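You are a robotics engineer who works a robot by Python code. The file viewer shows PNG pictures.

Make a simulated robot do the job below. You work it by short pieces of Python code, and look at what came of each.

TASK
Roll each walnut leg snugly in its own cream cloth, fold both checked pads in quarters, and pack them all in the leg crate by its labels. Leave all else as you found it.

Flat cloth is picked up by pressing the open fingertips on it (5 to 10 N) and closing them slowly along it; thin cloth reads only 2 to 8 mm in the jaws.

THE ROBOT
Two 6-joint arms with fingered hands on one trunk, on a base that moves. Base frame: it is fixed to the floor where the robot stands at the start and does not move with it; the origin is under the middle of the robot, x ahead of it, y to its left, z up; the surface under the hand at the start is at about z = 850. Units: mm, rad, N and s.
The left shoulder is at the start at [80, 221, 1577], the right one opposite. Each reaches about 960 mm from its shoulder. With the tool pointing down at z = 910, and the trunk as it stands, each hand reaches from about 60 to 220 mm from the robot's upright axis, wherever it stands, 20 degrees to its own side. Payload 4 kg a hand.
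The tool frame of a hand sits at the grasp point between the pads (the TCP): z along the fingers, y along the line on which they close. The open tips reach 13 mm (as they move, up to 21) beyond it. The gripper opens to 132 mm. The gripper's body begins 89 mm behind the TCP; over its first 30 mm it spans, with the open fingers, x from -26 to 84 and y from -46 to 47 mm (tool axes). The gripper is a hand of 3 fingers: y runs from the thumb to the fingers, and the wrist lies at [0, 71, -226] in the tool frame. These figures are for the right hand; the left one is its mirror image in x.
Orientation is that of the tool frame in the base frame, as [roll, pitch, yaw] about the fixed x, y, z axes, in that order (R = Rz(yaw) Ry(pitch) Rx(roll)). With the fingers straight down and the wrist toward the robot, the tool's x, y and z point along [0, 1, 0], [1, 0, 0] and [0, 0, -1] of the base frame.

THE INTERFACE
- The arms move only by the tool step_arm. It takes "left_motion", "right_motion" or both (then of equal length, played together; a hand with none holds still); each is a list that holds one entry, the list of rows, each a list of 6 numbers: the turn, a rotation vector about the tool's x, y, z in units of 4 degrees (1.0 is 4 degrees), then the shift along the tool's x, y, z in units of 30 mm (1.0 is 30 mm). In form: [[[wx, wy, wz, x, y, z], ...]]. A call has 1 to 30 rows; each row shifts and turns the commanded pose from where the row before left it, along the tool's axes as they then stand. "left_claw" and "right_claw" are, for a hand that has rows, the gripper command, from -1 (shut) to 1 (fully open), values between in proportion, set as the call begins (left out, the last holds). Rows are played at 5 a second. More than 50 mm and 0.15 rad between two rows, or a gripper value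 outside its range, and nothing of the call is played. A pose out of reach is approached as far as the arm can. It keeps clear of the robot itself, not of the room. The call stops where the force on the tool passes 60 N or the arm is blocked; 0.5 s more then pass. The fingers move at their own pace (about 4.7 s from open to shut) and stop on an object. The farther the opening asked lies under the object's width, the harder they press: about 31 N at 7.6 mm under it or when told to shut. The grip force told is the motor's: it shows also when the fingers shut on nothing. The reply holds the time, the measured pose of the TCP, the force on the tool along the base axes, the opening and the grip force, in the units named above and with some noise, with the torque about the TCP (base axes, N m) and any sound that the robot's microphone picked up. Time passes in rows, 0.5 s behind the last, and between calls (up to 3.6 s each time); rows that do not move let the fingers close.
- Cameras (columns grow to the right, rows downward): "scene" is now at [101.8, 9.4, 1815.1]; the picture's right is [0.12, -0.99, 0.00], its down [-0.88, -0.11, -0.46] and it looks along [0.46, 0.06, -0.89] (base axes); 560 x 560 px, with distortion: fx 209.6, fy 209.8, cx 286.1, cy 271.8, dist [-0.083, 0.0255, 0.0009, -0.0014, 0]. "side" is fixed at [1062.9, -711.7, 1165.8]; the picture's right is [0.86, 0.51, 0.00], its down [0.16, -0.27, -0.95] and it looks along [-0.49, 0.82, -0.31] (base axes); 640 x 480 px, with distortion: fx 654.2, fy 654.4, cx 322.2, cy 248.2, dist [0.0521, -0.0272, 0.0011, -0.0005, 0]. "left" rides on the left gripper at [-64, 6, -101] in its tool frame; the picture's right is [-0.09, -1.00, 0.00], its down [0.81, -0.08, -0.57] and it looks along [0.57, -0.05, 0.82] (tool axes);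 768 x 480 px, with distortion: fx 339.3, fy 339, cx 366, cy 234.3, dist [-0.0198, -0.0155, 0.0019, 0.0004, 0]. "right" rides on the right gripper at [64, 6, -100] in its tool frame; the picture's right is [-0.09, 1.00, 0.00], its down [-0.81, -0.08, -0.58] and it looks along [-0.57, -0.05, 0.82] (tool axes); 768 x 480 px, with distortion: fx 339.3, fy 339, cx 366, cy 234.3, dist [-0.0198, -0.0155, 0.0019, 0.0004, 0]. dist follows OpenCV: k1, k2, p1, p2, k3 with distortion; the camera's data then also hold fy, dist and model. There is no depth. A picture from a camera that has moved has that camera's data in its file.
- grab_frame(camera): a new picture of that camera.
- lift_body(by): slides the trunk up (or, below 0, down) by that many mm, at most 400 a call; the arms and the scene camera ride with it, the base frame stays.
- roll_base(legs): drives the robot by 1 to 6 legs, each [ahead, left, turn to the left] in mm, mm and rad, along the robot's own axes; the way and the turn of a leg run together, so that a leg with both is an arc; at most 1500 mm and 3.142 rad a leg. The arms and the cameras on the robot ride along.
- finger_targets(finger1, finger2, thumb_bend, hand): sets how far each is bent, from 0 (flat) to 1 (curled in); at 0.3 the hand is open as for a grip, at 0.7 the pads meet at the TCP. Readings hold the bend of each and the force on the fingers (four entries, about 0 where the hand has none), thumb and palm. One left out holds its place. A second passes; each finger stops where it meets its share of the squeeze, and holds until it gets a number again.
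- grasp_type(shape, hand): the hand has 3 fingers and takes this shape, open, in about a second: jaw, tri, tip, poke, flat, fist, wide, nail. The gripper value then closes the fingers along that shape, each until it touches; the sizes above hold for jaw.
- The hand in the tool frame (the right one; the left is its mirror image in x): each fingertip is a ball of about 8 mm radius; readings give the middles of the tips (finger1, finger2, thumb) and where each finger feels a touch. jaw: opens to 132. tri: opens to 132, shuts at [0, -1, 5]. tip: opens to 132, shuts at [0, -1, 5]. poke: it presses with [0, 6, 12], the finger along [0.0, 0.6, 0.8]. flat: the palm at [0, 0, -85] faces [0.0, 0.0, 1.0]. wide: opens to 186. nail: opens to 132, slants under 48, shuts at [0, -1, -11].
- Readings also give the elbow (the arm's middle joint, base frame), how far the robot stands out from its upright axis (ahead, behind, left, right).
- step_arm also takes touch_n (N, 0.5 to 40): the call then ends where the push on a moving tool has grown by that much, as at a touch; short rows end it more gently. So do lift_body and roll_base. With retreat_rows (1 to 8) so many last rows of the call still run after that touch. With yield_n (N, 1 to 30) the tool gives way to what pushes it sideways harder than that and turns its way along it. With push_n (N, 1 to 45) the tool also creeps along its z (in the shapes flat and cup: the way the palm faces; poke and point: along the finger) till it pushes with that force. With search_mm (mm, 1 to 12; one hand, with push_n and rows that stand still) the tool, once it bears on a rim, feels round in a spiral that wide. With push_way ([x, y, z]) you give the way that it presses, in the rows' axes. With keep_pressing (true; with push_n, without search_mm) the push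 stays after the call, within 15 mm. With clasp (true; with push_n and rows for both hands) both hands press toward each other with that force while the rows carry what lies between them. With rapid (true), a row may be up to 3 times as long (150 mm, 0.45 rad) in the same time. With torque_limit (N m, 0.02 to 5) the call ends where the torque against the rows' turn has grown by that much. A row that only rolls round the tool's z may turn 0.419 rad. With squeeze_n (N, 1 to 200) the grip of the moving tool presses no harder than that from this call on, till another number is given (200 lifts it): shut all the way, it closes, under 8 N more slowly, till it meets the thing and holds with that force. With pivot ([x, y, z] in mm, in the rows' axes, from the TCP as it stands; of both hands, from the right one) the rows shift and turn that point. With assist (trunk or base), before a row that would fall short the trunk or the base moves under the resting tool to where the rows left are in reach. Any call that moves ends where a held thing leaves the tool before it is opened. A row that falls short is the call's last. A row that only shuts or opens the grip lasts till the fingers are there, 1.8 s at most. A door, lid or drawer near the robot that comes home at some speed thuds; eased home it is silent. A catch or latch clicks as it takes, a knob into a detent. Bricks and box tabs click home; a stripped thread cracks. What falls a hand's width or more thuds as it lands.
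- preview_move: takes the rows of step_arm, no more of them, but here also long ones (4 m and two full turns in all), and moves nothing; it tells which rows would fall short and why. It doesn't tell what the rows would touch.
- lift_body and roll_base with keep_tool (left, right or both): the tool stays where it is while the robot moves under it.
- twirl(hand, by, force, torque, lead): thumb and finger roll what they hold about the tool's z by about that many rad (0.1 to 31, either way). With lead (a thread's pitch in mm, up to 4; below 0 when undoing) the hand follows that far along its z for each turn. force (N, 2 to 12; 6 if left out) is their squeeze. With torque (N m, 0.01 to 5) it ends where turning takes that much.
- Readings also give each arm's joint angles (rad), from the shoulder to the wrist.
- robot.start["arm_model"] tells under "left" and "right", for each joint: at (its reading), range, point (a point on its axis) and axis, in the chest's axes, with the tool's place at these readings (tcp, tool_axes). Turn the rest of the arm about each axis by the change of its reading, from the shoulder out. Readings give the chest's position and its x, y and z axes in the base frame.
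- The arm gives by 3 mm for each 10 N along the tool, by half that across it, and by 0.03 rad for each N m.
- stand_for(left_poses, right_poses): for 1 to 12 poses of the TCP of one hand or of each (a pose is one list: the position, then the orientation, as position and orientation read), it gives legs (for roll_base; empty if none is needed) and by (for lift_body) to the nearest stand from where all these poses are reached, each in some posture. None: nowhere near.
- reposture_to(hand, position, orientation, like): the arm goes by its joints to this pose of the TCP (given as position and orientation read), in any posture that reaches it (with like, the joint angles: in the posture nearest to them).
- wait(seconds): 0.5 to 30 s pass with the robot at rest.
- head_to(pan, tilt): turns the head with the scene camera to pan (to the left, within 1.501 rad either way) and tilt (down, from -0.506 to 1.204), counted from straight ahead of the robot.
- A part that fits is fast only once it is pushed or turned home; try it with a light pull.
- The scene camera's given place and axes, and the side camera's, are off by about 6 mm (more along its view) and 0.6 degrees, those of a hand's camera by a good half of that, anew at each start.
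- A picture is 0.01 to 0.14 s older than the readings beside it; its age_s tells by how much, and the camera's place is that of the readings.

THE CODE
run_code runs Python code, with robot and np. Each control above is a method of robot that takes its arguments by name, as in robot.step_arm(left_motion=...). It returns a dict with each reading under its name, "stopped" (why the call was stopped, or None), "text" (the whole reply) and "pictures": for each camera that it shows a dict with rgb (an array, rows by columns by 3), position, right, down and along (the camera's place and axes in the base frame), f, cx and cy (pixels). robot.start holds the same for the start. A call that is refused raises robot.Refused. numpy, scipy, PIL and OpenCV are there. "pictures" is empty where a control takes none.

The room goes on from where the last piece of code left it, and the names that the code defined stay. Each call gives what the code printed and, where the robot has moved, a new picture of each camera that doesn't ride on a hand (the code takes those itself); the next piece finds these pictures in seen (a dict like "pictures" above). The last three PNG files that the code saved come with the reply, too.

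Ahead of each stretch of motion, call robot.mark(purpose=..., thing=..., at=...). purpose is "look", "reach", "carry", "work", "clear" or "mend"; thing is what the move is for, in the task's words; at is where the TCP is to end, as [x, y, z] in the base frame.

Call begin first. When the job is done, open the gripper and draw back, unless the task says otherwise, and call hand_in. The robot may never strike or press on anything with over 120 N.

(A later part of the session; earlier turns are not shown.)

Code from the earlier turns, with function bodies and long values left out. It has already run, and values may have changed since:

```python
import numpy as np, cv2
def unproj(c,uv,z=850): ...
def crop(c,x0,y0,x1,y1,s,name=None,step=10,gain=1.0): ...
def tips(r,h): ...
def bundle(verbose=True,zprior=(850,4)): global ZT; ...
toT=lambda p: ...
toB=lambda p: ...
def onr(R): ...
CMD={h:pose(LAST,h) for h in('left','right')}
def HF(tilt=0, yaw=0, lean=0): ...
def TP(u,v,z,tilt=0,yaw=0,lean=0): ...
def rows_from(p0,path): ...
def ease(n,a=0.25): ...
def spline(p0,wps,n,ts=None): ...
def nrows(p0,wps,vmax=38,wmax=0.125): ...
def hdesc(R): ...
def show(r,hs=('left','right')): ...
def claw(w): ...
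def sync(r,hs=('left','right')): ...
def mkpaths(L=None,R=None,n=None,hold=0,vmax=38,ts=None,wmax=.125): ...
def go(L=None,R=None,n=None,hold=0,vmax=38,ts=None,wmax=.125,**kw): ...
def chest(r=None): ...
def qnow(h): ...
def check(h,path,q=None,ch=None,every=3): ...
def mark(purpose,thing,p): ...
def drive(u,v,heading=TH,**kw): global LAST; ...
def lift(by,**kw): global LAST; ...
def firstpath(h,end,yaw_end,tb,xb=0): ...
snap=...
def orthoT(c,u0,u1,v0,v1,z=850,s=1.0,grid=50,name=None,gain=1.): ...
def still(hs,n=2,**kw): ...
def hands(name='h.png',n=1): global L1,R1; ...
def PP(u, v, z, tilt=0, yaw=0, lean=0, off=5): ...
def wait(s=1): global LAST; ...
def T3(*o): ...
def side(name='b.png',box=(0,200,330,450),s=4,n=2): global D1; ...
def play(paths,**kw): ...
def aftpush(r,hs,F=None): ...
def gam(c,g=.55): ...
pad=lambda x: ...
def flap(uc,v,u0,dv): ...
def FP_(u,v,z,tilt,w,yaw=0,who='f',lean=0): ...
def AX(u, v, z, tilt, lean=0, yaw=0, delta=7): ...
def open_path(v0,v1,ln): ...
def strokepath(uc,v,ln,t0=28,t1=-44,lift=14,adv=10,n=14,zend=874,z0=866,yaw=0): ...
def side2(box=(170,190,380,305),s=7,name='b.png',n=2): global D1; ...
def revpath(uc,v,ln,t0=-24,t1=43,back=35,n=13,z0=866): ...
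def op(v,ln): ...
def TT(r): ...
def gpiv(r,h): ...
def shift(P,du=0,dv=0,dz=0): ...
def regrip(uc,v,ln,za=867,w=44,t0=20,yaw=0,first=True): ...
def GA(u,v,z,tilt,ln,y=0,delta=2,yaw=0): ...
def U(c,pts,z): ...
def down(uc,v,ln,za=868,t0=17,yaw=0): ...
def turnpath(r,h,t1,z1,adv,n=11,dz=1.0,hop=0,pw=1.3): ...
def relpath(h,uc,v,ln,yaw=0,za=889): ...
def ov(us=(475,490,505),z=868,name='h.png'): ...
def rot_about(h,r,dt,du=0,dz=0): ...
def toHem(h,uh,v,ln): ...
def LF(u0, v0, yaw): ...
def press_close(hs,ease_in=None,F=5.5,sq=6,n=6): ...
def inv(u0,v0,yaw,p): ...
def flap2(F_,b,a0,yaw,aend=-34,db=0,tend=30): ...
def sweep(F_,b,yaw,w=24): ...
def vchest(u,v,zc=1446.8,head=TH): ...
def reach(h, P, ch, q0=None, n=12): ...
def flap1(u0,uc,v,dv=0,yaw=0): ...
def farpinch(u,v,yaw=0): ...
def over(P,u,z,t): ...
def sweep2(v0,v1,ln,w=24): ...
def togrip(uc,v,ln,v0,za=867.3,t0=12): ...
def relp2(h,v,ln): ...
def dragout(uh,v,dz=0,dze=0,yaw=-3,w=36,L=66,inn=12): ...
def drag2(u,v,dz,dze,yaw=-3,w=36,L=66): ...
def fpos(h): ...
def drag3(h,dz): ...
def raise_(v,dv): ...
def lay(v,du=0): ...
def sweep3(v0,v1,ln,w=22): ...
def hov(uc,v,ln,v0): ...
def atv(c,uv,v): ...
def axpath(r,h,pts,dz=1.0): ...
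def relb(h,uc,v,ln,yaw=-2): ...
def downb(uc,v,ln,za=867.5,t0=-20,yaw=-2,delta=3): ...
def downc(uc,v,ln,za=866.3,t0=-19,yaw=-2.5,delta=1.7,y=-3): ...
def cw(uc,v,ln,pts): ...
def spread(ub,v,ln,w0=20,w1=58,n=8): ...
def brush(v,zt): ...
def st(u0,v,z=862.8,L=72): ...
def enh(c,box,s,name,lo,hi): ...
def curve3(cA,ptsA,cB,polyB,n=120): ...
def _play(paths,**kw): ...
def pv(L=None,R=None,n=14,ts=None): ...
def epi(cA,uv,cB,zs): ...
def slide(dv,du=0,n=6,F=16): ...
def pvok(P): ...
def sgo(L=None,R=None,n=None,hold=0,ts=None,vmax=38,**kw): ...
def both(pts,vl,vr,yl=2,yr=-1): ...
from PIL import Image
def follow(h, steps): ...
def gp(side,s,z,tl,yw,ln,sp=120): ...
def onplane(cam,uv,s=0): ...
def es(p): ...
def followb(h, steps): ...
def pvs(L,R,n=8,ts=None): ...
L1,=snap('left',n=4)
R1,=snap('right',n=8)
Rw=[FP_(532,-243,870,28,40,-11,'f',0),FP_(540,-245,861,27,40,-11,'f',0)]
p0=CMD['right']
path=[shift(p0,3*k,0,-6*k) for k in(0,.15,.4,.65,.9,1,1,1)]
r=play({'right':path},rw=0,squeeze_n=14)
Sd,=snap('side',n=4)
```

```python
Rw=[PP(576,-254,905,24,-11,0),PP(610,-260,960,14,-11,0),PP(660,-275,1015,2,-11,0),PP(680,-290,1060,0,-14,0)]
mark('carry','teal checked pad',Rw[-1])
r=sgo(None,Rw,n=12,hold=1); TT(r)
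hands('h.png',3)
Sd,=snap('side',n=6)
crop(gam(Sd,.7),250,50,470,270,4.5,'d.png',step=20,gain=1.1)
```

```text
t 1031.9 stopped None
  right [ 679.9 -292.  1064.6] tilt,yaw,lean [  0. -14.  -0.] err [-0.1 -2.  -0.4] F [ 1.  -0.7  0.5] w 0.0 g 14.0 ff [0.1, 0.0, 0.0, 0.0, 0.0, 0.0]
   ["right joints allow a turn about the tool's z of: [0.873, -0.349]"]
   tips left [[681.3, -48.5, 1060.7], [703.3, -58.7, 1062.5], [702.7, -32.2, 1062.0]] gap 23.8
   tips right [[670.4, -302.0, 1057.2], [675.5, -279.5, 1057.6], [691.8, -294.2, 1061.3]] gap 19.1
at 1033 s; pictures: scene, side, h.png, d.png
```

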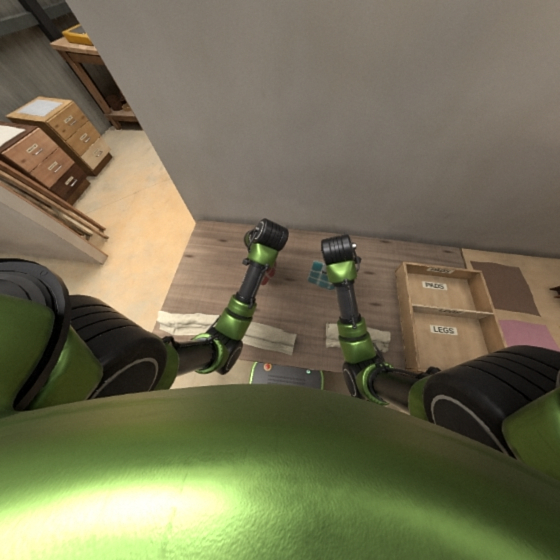

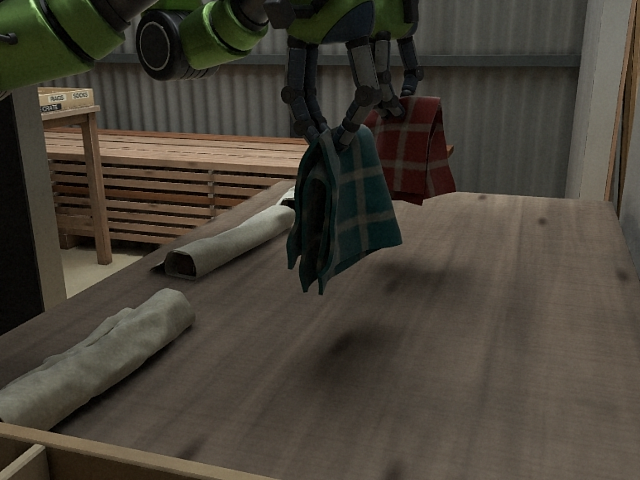

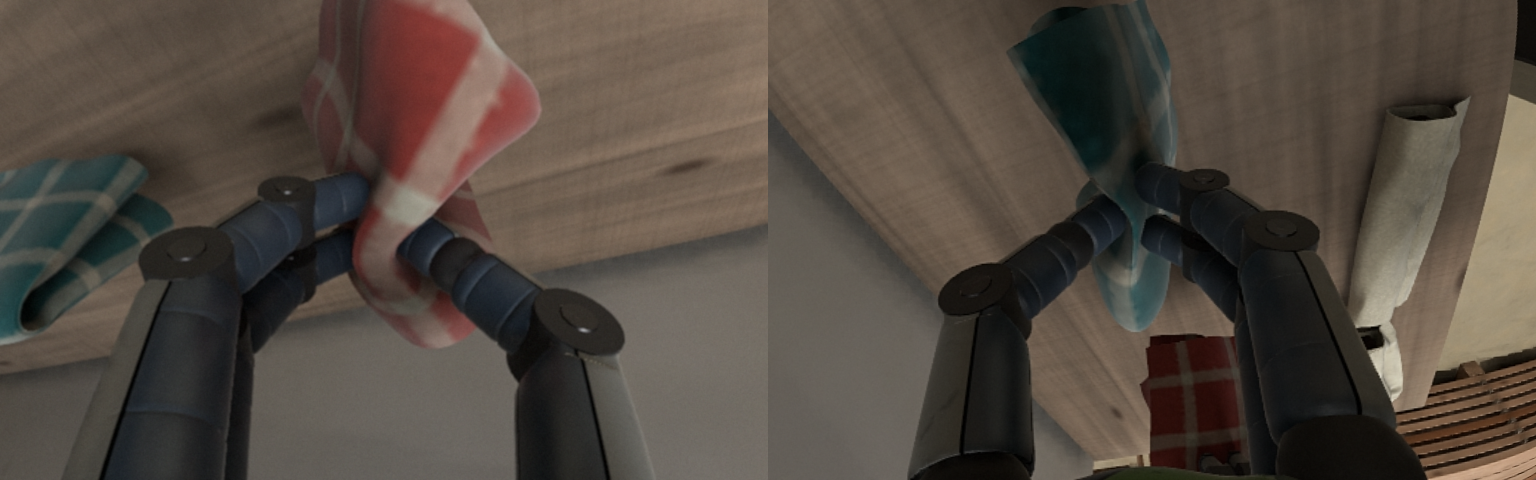

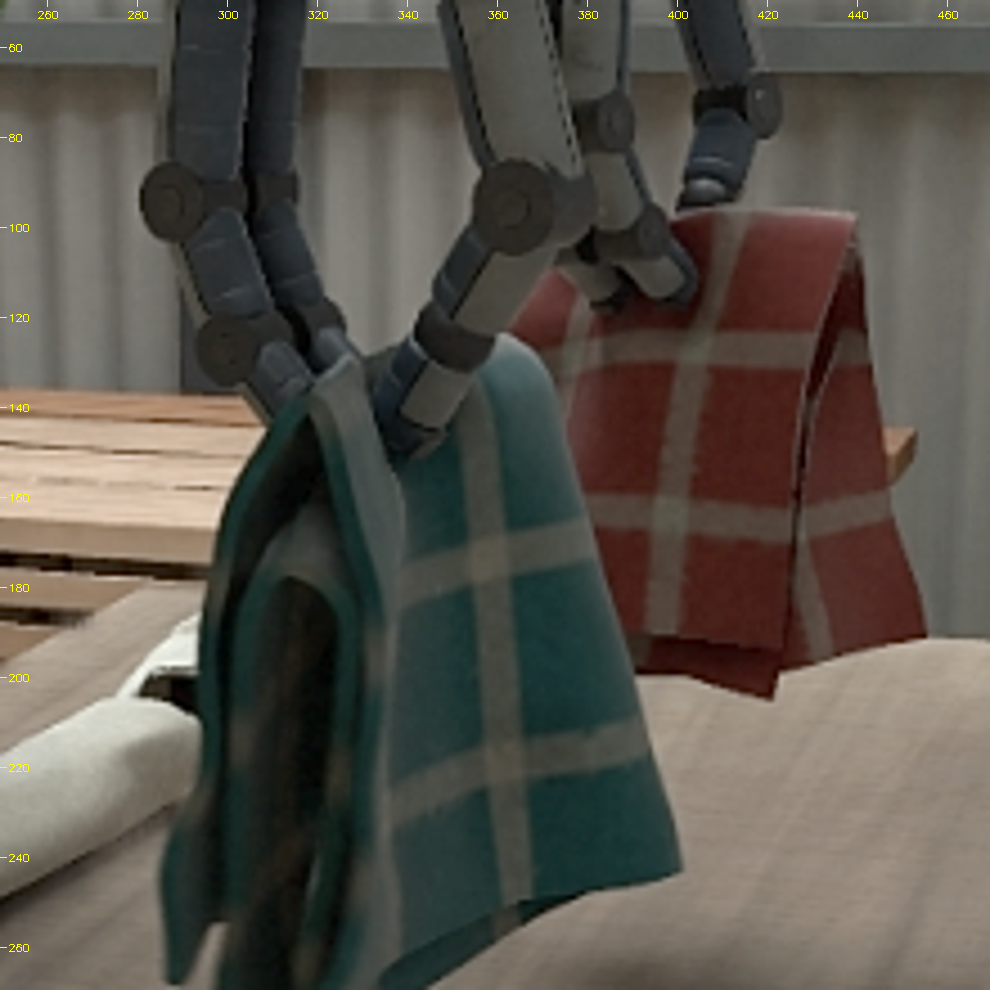

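```python
Rw=[TP(600,-400,1092,0,-30,4),TP(540,-490,1095,0,-45,6)]
Lw=[shift(CMD['left'],8,-10,12),TP(722,-70,1080,-4,72,-14)]
print(pvs(Lw,Rw,10))
mark('carry','red checked pad',toB([726,-590,1080]))
r=sgo(Lw,Rw,n=10)
r=drive(196,-700)
hands('h.png',3)
Sd,Sc=snap('side','scene',n=4)
a=orthoT(Sc,340,900,-1100,-600,935,2,20,'o.png',1.0)
Image.fromarray(Sd['rgb']).resize((1280,960)).save('d.png')
```

```text
every row is in reach
t 1038.0 stopped None
  left [ 722.2  -71.7 1081.1] tilt,yaw,lean [ -4.   72.1 -14. ] err [ 0.2 -1.7  1.1] F [-0.7  0.3 -1.3] w 9.9 g 14.2 ff [0.0, 0.1, 0.0, 0.0, 0.0, 0.1]
  right [ 540.5 -492.4 1093.4] tilt,yaw,lean [ -0.1 -45.    5.9] err [ 0.5 -2.4 -1.6] F [ 0.6 -0.3  0.7] w 0.0 g 14.4 ff [0.0, 0.1, 0.0, 0.1, 0.0, 0.0]
   ["left joints allow a turn about the tool's z of: [1.222, -0.175]", "right joints allow a turn about the tool's z of: [0.698, 0.0]"]
base [ 191.13 -702.67] 0.224
t 1041.4 stopped None
  left [ 715.4 -588.7 1080.5] tilt,yaw,lean [ -4.2  71.9 -14.1] err [0. 0. 0.] F [-0.1  0.1 -1.6] w 9.9 g 13.8 ff [0.1, 0.0, 0.0, 0.1, 0.1, 0.1]
  right [  532.7 -1008.8  1093.4] tilt,yaw,lean [ -0.1 -45.3   5.8] err [0. 0. 0.] F [ 0.5 -1.   0.8] w 0.0 g 14.7 ff [0.1, 0.0, 0.0, 0.0, 0.1, 0.0]
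at 1042 s; pictures: scene, side, h.png, o.png, d.png
```

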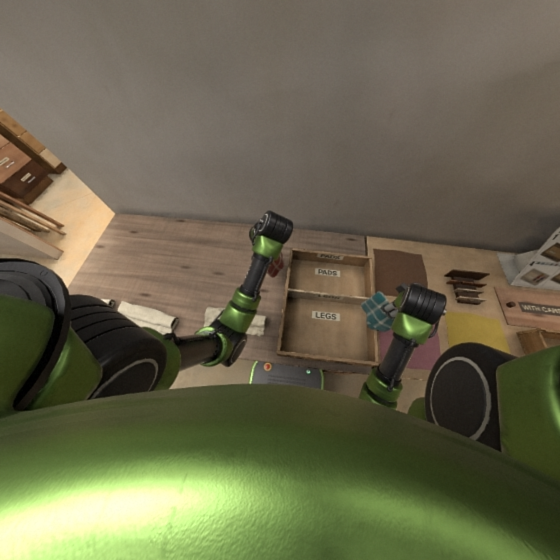

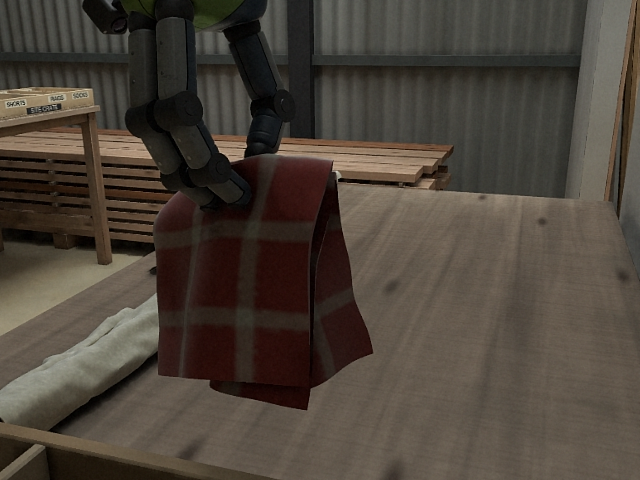

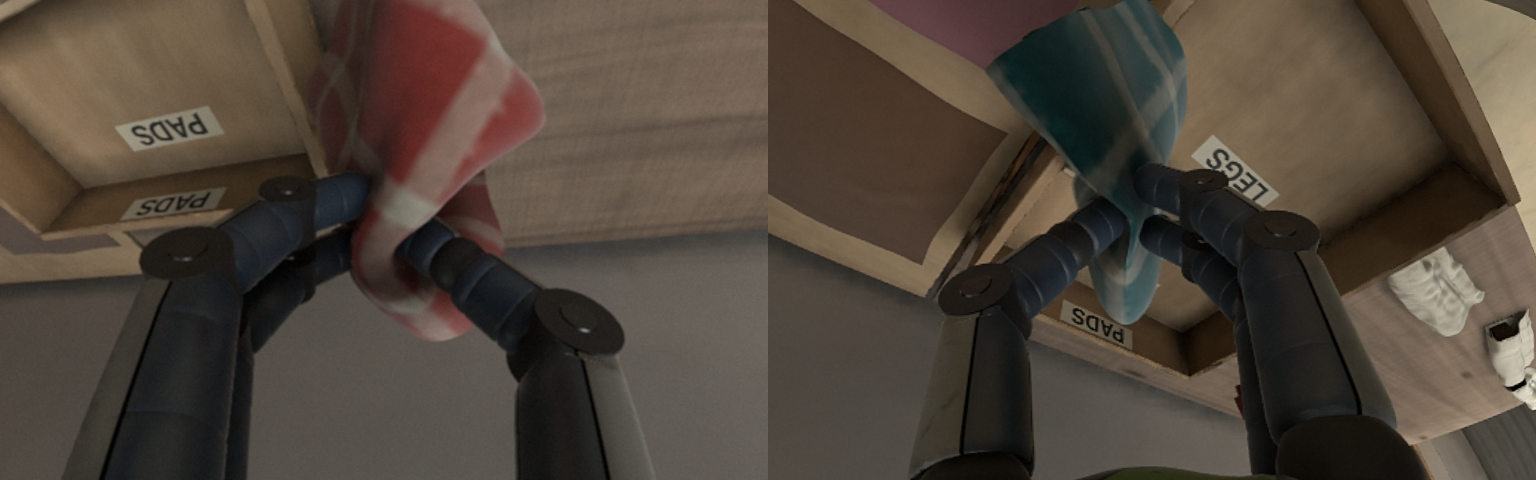

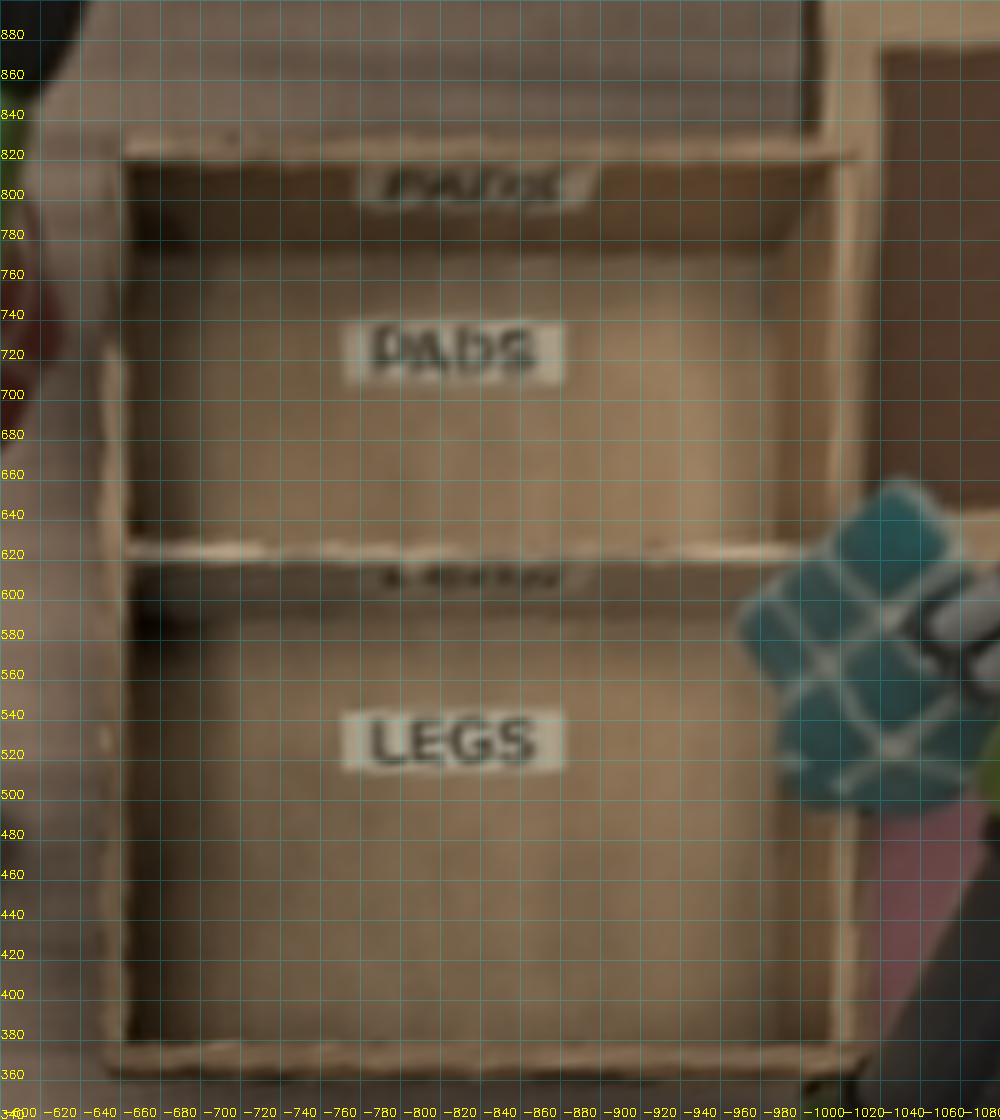

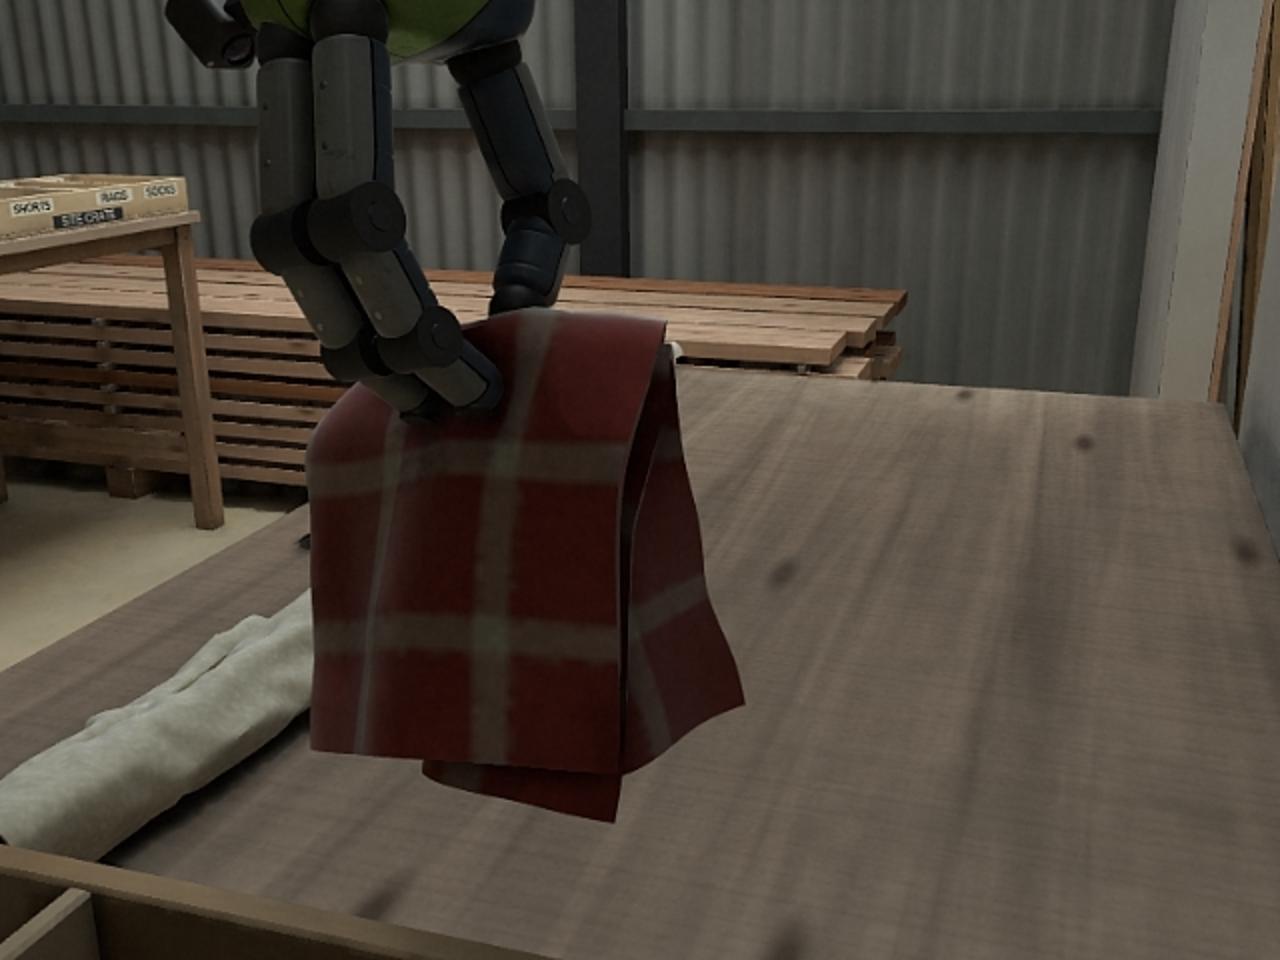

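```python
p0=toT(CMD['left'][0]); R0=CMD['left'][1]
ty=toT(-R0[:,1]); ty[2]=0; ty/=np.linalg.norm(ty); tx=np.array([ty[1],-ty[0],0])
def rel(p): d=np.array(p)-p0; return np.round([d@tx,d@ty,d[2]])
p,er=T3((Sd,(372,352)),(L1,(505,250))); print('P4',p,er,rel(p))
def onpl(uv,s):
    a=toT(unproj(Sd,[uv],850)[0]); o=toT(Sd['position']); t=((p0+s*ty-o)@ty)/((a-o)@ty); return rel(o+t*(a-o))
for nm,uv in[('P1',(155,375)),('P2',(310,387)),('P3',(307,411)),('P5',(211,383))]:
    print(nm,[onpl(uv,s).tolist() for s in(-40,-20,0,20)])
print('far right floor corner',T3((L1,(84,191)),(Sc,(366,268))),U(L1,[(84,191)],858),'top',U(L1,[(44,233)],935))
print('far left floor',U(R1,[(1187-768,333)],858),'top',U(R1,[(1190-768,373)],935))
print('near left floor',U(R1,[(1453-768,163)],858),'top',U(R1,[(1507-768,203)],935))
crop(Sc,240,225,330,305,10,'a.png',step=20)
```

```text
P4 [ 805.5 -543.1  990.4] [29.6 29.6] [ 70.  73. -90.]
P1 [[-35.0, -40.0, -117.0], [-62.0, -20.0, -135.0], [-89.0, -0.0, -153.0], [-116.0, 20.0, -170.0]]
P2 [[86.0, -40.0, -84.0], [70.0, -20.0, -99.0], [54.0, 0.0, -114.0], [38.0, 20.0, -129.0]]
P3 [[84.0, -40.0, -98.0], [68.0, -20.0, -115.0], [51.0, 0.0, -131.0], [35.0, 20.0, -147.0]]
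P5 [[15.0, -40.0, -106.0], [-8.0, -20.0, -123.0], [-30.0, 0.0, -140.0], [-52.0, 20.0, -156.0]]
far right floor corner (array([  820.2, -1032.8,   850.2]), array([4.8, 4.8])) [[821.0, -1024.4, 858.0]] top [[819.0, -1022.9, 935.0]]
far left floor [[816.6, -655.4, 858.0]] top [[814.7, -664.2, 935.0]]
near left floor [[380.3, -658.2, 858.0]] top [[378.5, -655.2, 935.0]]
at 1042 s; pictures: a.png
```

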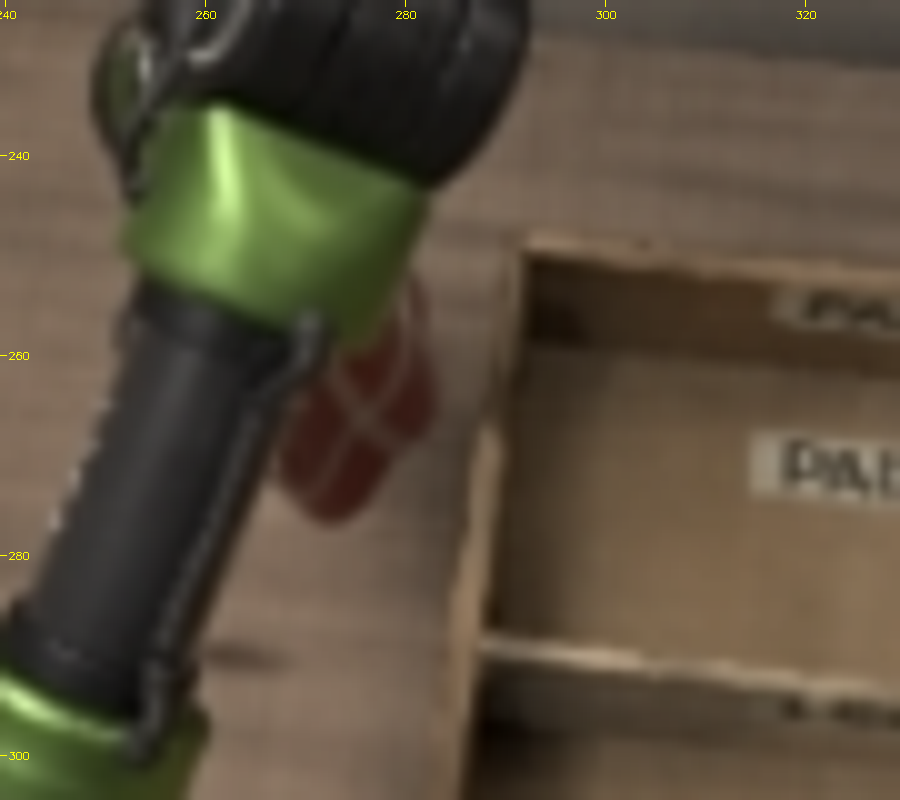

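```python
Lw=[TP(716,-760,1088,-8,76,-19),TP(714,-930,1080,-12,80,-19),TP(714,-968,1050,-16,84,-16),TP(716,-968,1005,-20,86,-12)]
print(pvs(Lw,None,16))
print(pvs(Lw+[PP(717,-950,980,-26,87,-10),PP(718,-922,953,-30,88,-8),PP(719,-893,920,-32,88,-6),PP(720,-870,892,-33,88,-4)],None,28))
mark('carry','red checked pad',Lw[-1])
r=sgo(Lw,None,n=17,hold=1); TT(r)
hands('h.png',3)
Sc,=snap('scene',n=4)
crop(Sc,280,220,420,340,7,'a.png',step=20)
```

```text
every row is in reach
every row is in reach
t 1046.5 stopped None
  left [ 715.7 -970.8 1003.3] tilt,yaw,lean [-20.1  85.8 -12. ] err [-0.3 -2.8 -1.7] F [-0.4 -0.5 -1.1] w 9.4 g 13.9 ff [0.0, 0.1, 0.0, 0.0, 0.1, 0.0]
   ["left joints allow a turn about the tool's z of: [2.094, -3.84]"]
   tips left [[703.6, -979.9, 1000.9], [727.4, -982.0, 1004.5], [717.6, -959.6, 996.0]] gap 22.4
   tips right [[519.7, -1014.8, 1084.1], [535.6, -998.3, 1086.9], [541.7, -1019.7, 1089.4]] gap 19.1
at 1047 s; pictures: scene, side, h.png, a.png
```

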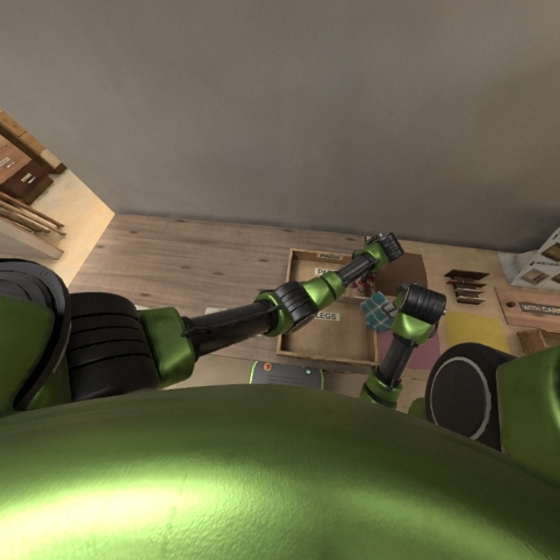

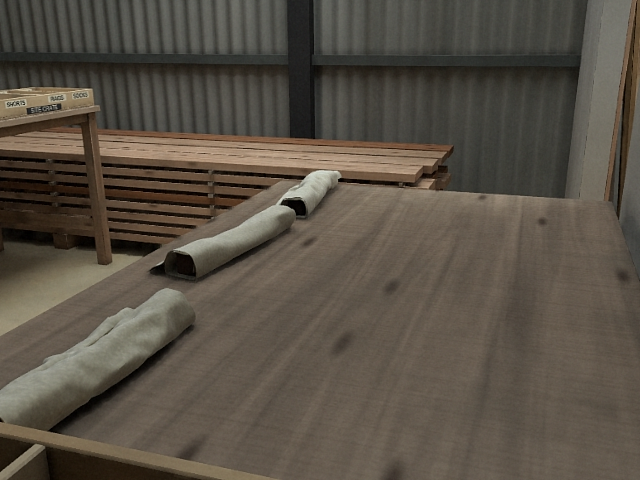

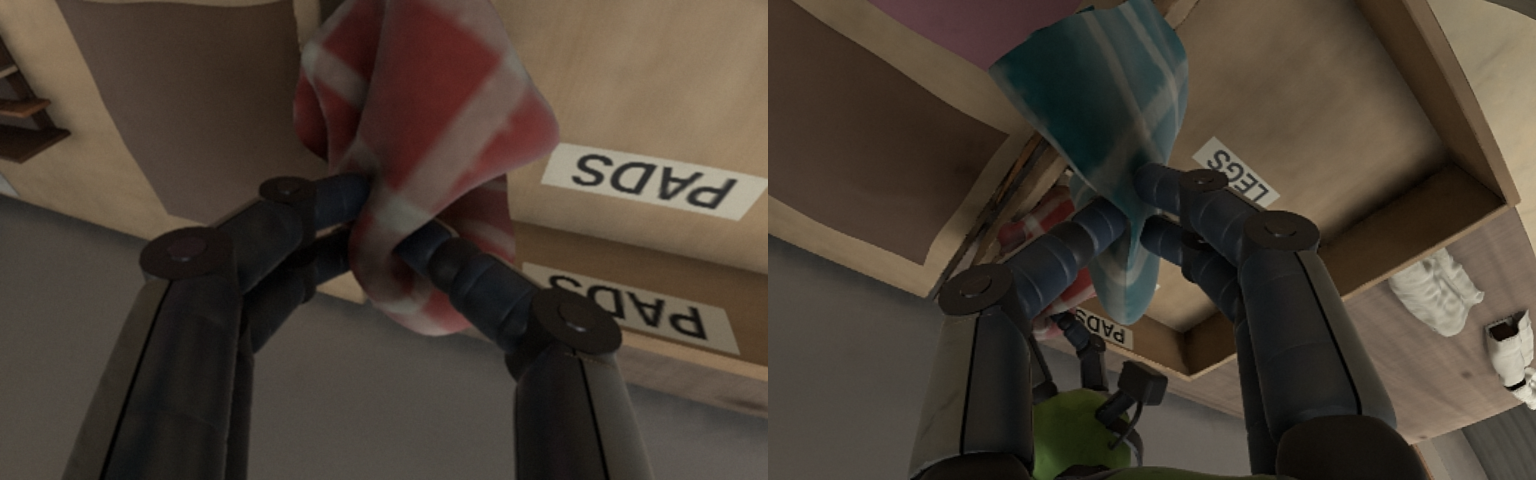

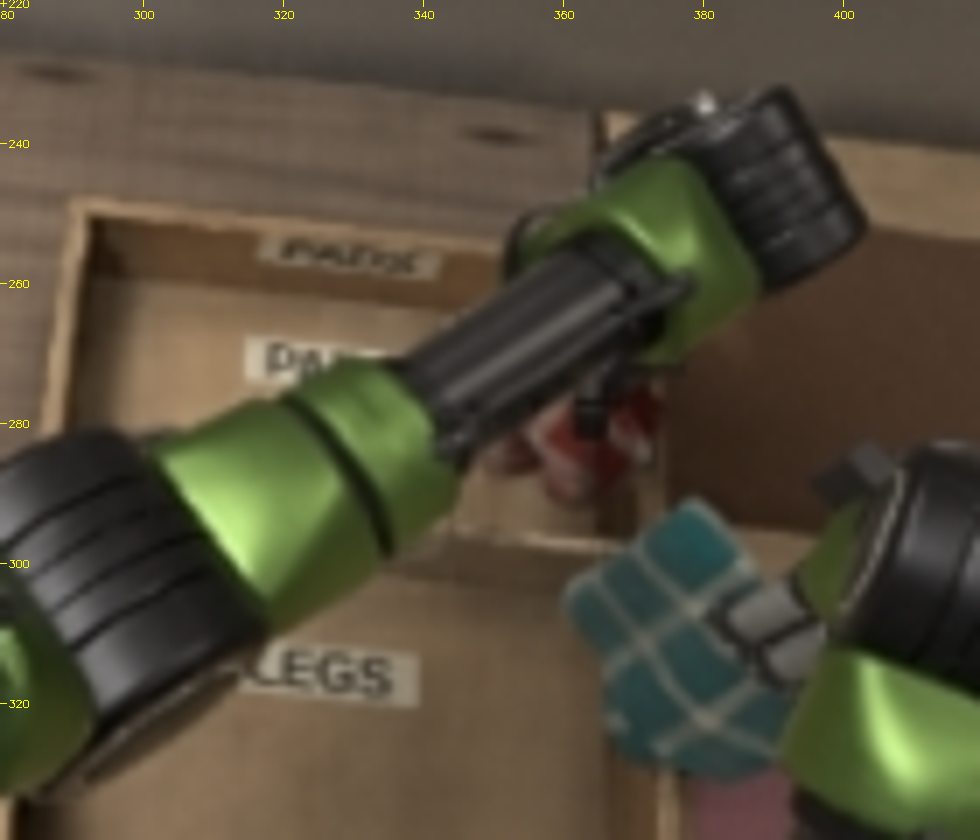

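```python
Lw=[TP(717,-932,1002,-22,87,-10)]
mark('carry','red checked pad',Lw[-1])
r=sgo(Lw,None,n=5,hold=1); TT(r)
hands('h.png',3)
Sc,=snap('scene',n=4)
crop(Sc,280,220,420,340,7,'a.png',step=20)
crop(R1,200,150,460,400,4,'b.png',step=20,gain=1.5)
```

```text
t 1048.6 stopped None
  left [ 716.2 -934.7 1001. ] tilt,yaw,lean [-21.8  86.9 -10. ] err [-0.8 -2.7 -1. ] F [ 0.5 -0.1 -1.6] w 9.4 g 13.9 ff [0.1, 0.0, 0.1, 0.0, 0.1, 0.0]
   ["left joints allow a turn about the tool's z of: [2.094, -3.84]"]
   tips left [[704.1, -944.1, 999.3], [728.1, -945.7, 1002.1], [717.6, -923.8, 993.3]] gap 22.4
   tips right [[519.7, -1014.5, 1084.3], [535.7, -998.0, 1087.1], [541.7, -1019.4, 1089.6]] gap 19.1
at 1049 s; pictures: scene, side, h.png, a.png, b.png
```

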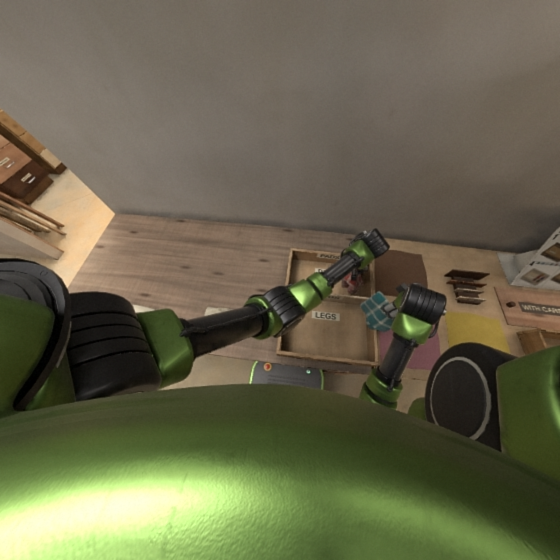

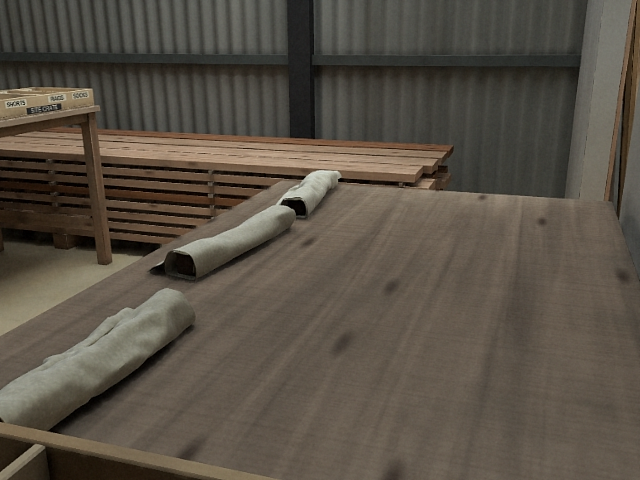

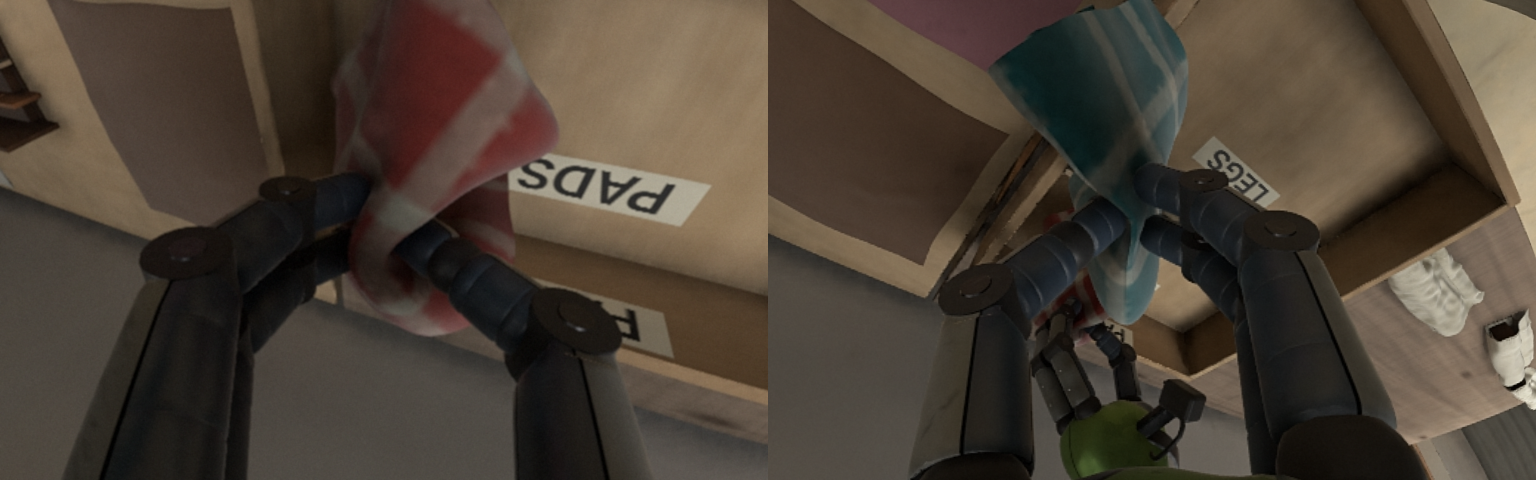

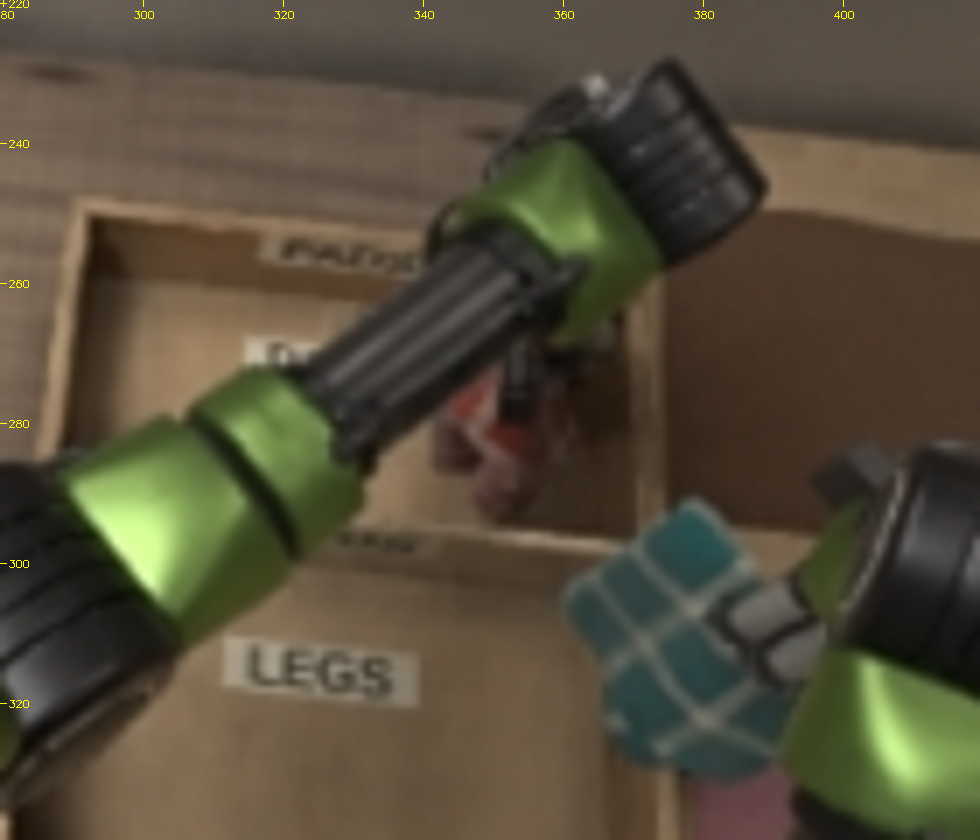

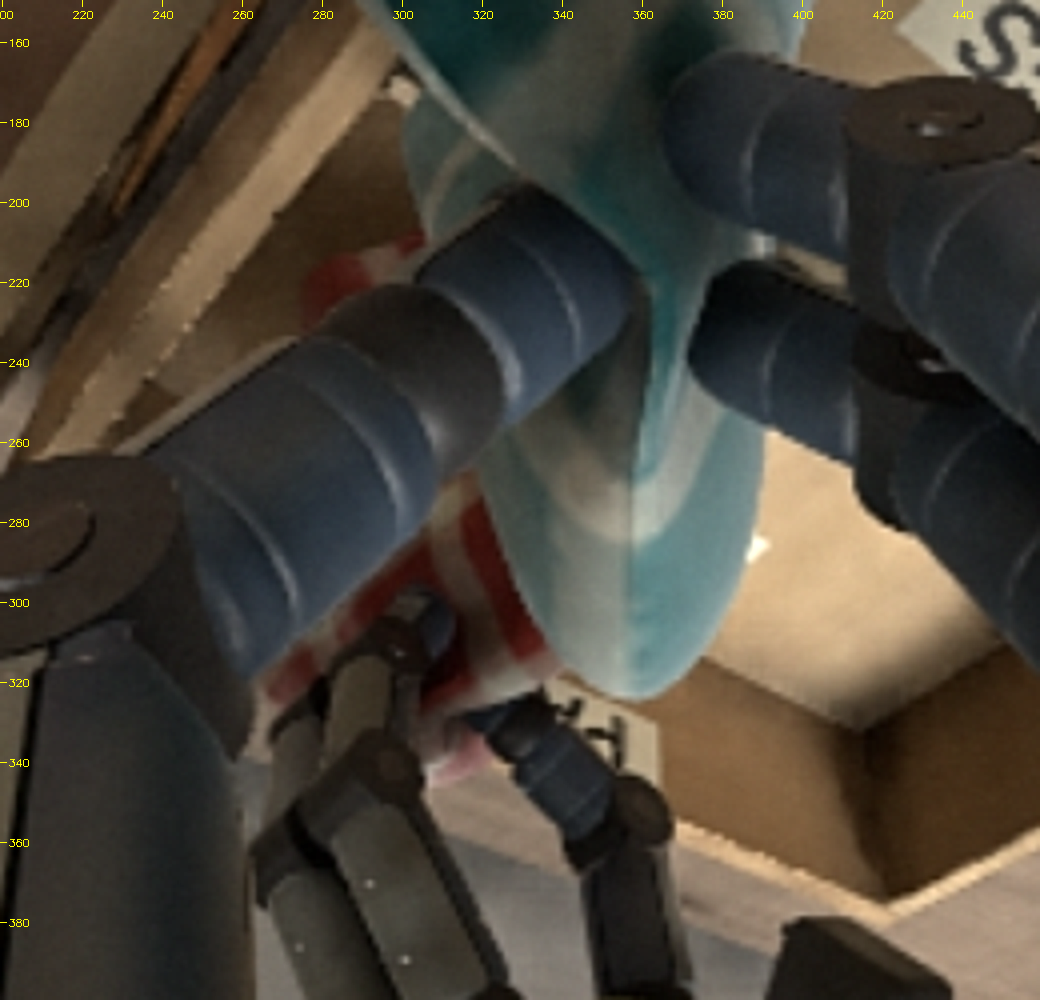

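```python
for z in(870,900,930): print(z,U(Sc,[(342,285),(346,287),(362,282),(351,293)],z))
print('L ridge',[U(L1,[(512,200),(516,250),(335,90)],z) for z in(870,900)])
```

```text
870 [[699.8, -908.5, 870.0], [692.0, -926.9, 870.0], [726.0, -1002.3, 870.0], [665.1, -949.4, 870.0]]
900 [[685.9, -901.3, 900.0], [678.3, -919.1, 900.0], [711.2, -991.8, 900.0], [652.3, -940.8, 900.0]]
930 [[671.9, -894.1, 930.0], [664.6, -911.2, 930.0], [696.3, -981.4, 930.0], [639.5, -932.2, 930.0]]
L ridge [[[782.4, -881.6, 870.0], [826.7, -867.0, 870.0], [723.3, -1012.9, 870.0]], [[761.9, -884.6, 900.0], [799.9, -872.1, 900.0], [711.2, -997.2, 900.0]]]
at 1049 s; pictures: none, as the robot has not moved
```

```python
Lw=[PP(718,-900,982,-28,87,-9),PP(719,-865,966,-33,88,-8),PP(720,-832,944,-36,88,-7),PP(721,-803,915,-37,88,-5),PP(721,-782,893,-37,88,-4)]
print(pvs(Lw,None,14))
mark('carry','red checked pad',Lw[-1])
r=sgo(Lw,None,n=14,hold=1); TT(r)
hands('h.png',3)
Sc,=snap('scene',n=4)
crop(Sc,280,220,420,340,7,'a.png',step=20)
```

```text
every row is in reach
t 1053.8 stopped None
  left [ 720.5 -780.9  897.3] tilt,yaw,lean [-37.   88.1  -4.2] err [-0.3 -1.9  0.3] F [-0.4 -1.1 -0.9] w 9.4 g 14.4 ff [0.1, 0.1, 0.0, 0.0, 0.0, 0.1]
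   ["left joints allow a turn about the tool's z of: [1.571, -4.363]"]
   tips left [[708.3, -790.0, 899.4], [732.5, -791.5, 899.9], [722.0, -772.9, 888.1]] gap 21.3
   tips right [[519.6, -1014.2, 1084.4], [535.6, -997.7, 1087.2], [541.6, -1019.0, 1089.8]] gap 19.1
at 1054 s; pictures: scene, side, h.png, a.png
```

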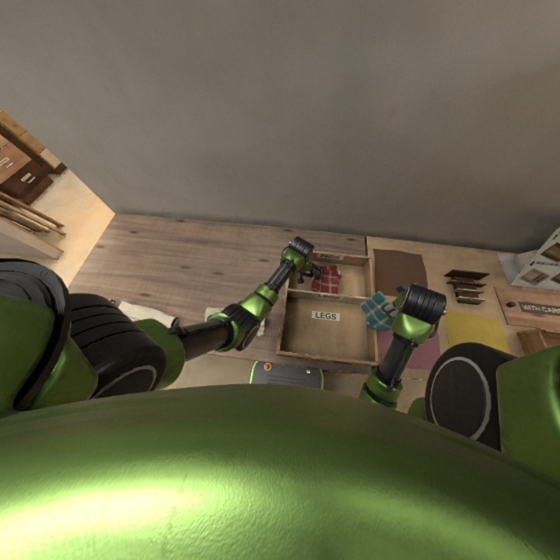

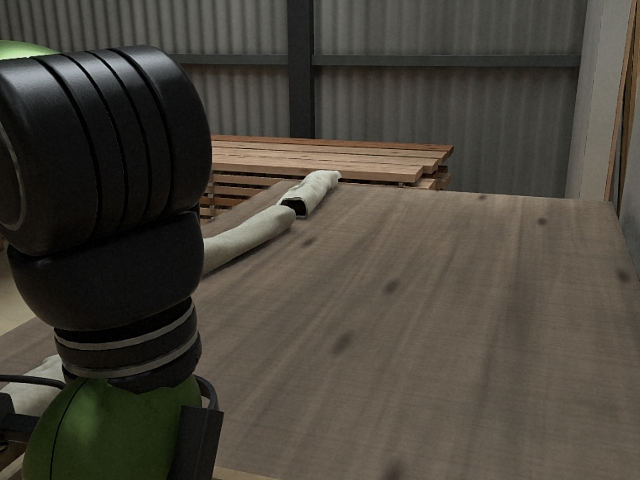

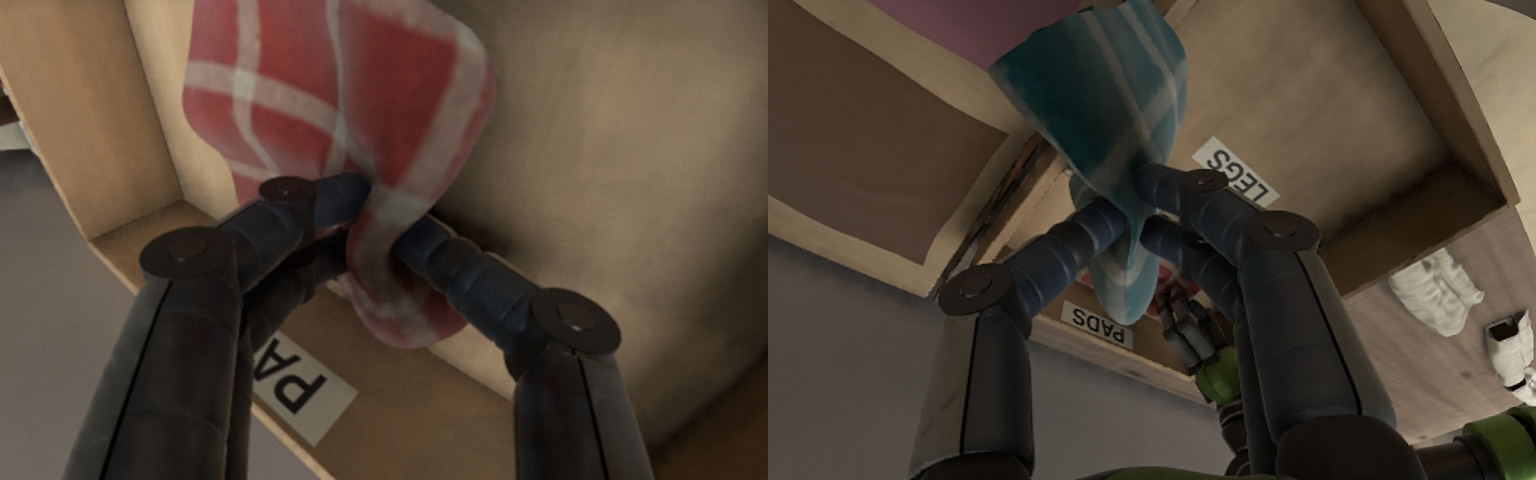

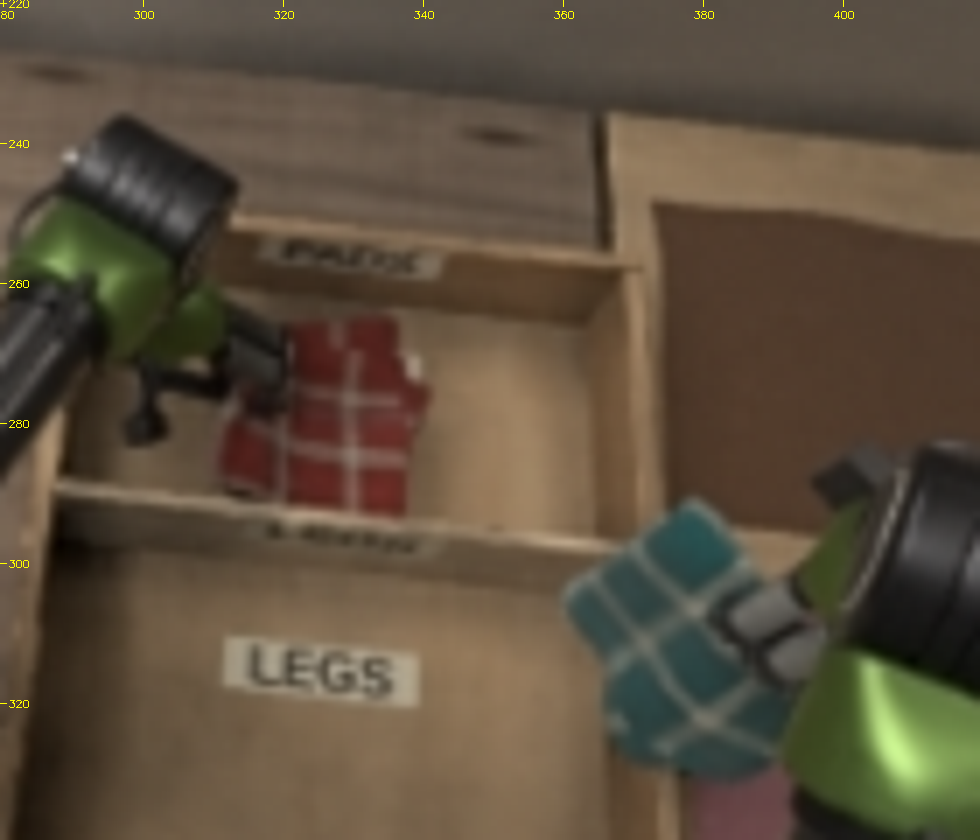

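```python
Sc,=snap('scene',n=16); L1,=snap('left',n=6)
a=orthoT(Sc,600,860,-1000,-700,875,3.2,20,'o.png',1.3)
crop(gam(L1,.7),120,0,520,360,2.6,'a.png',step=40)
```

```text
at 1054 s; pictures: o.png, a.png
```

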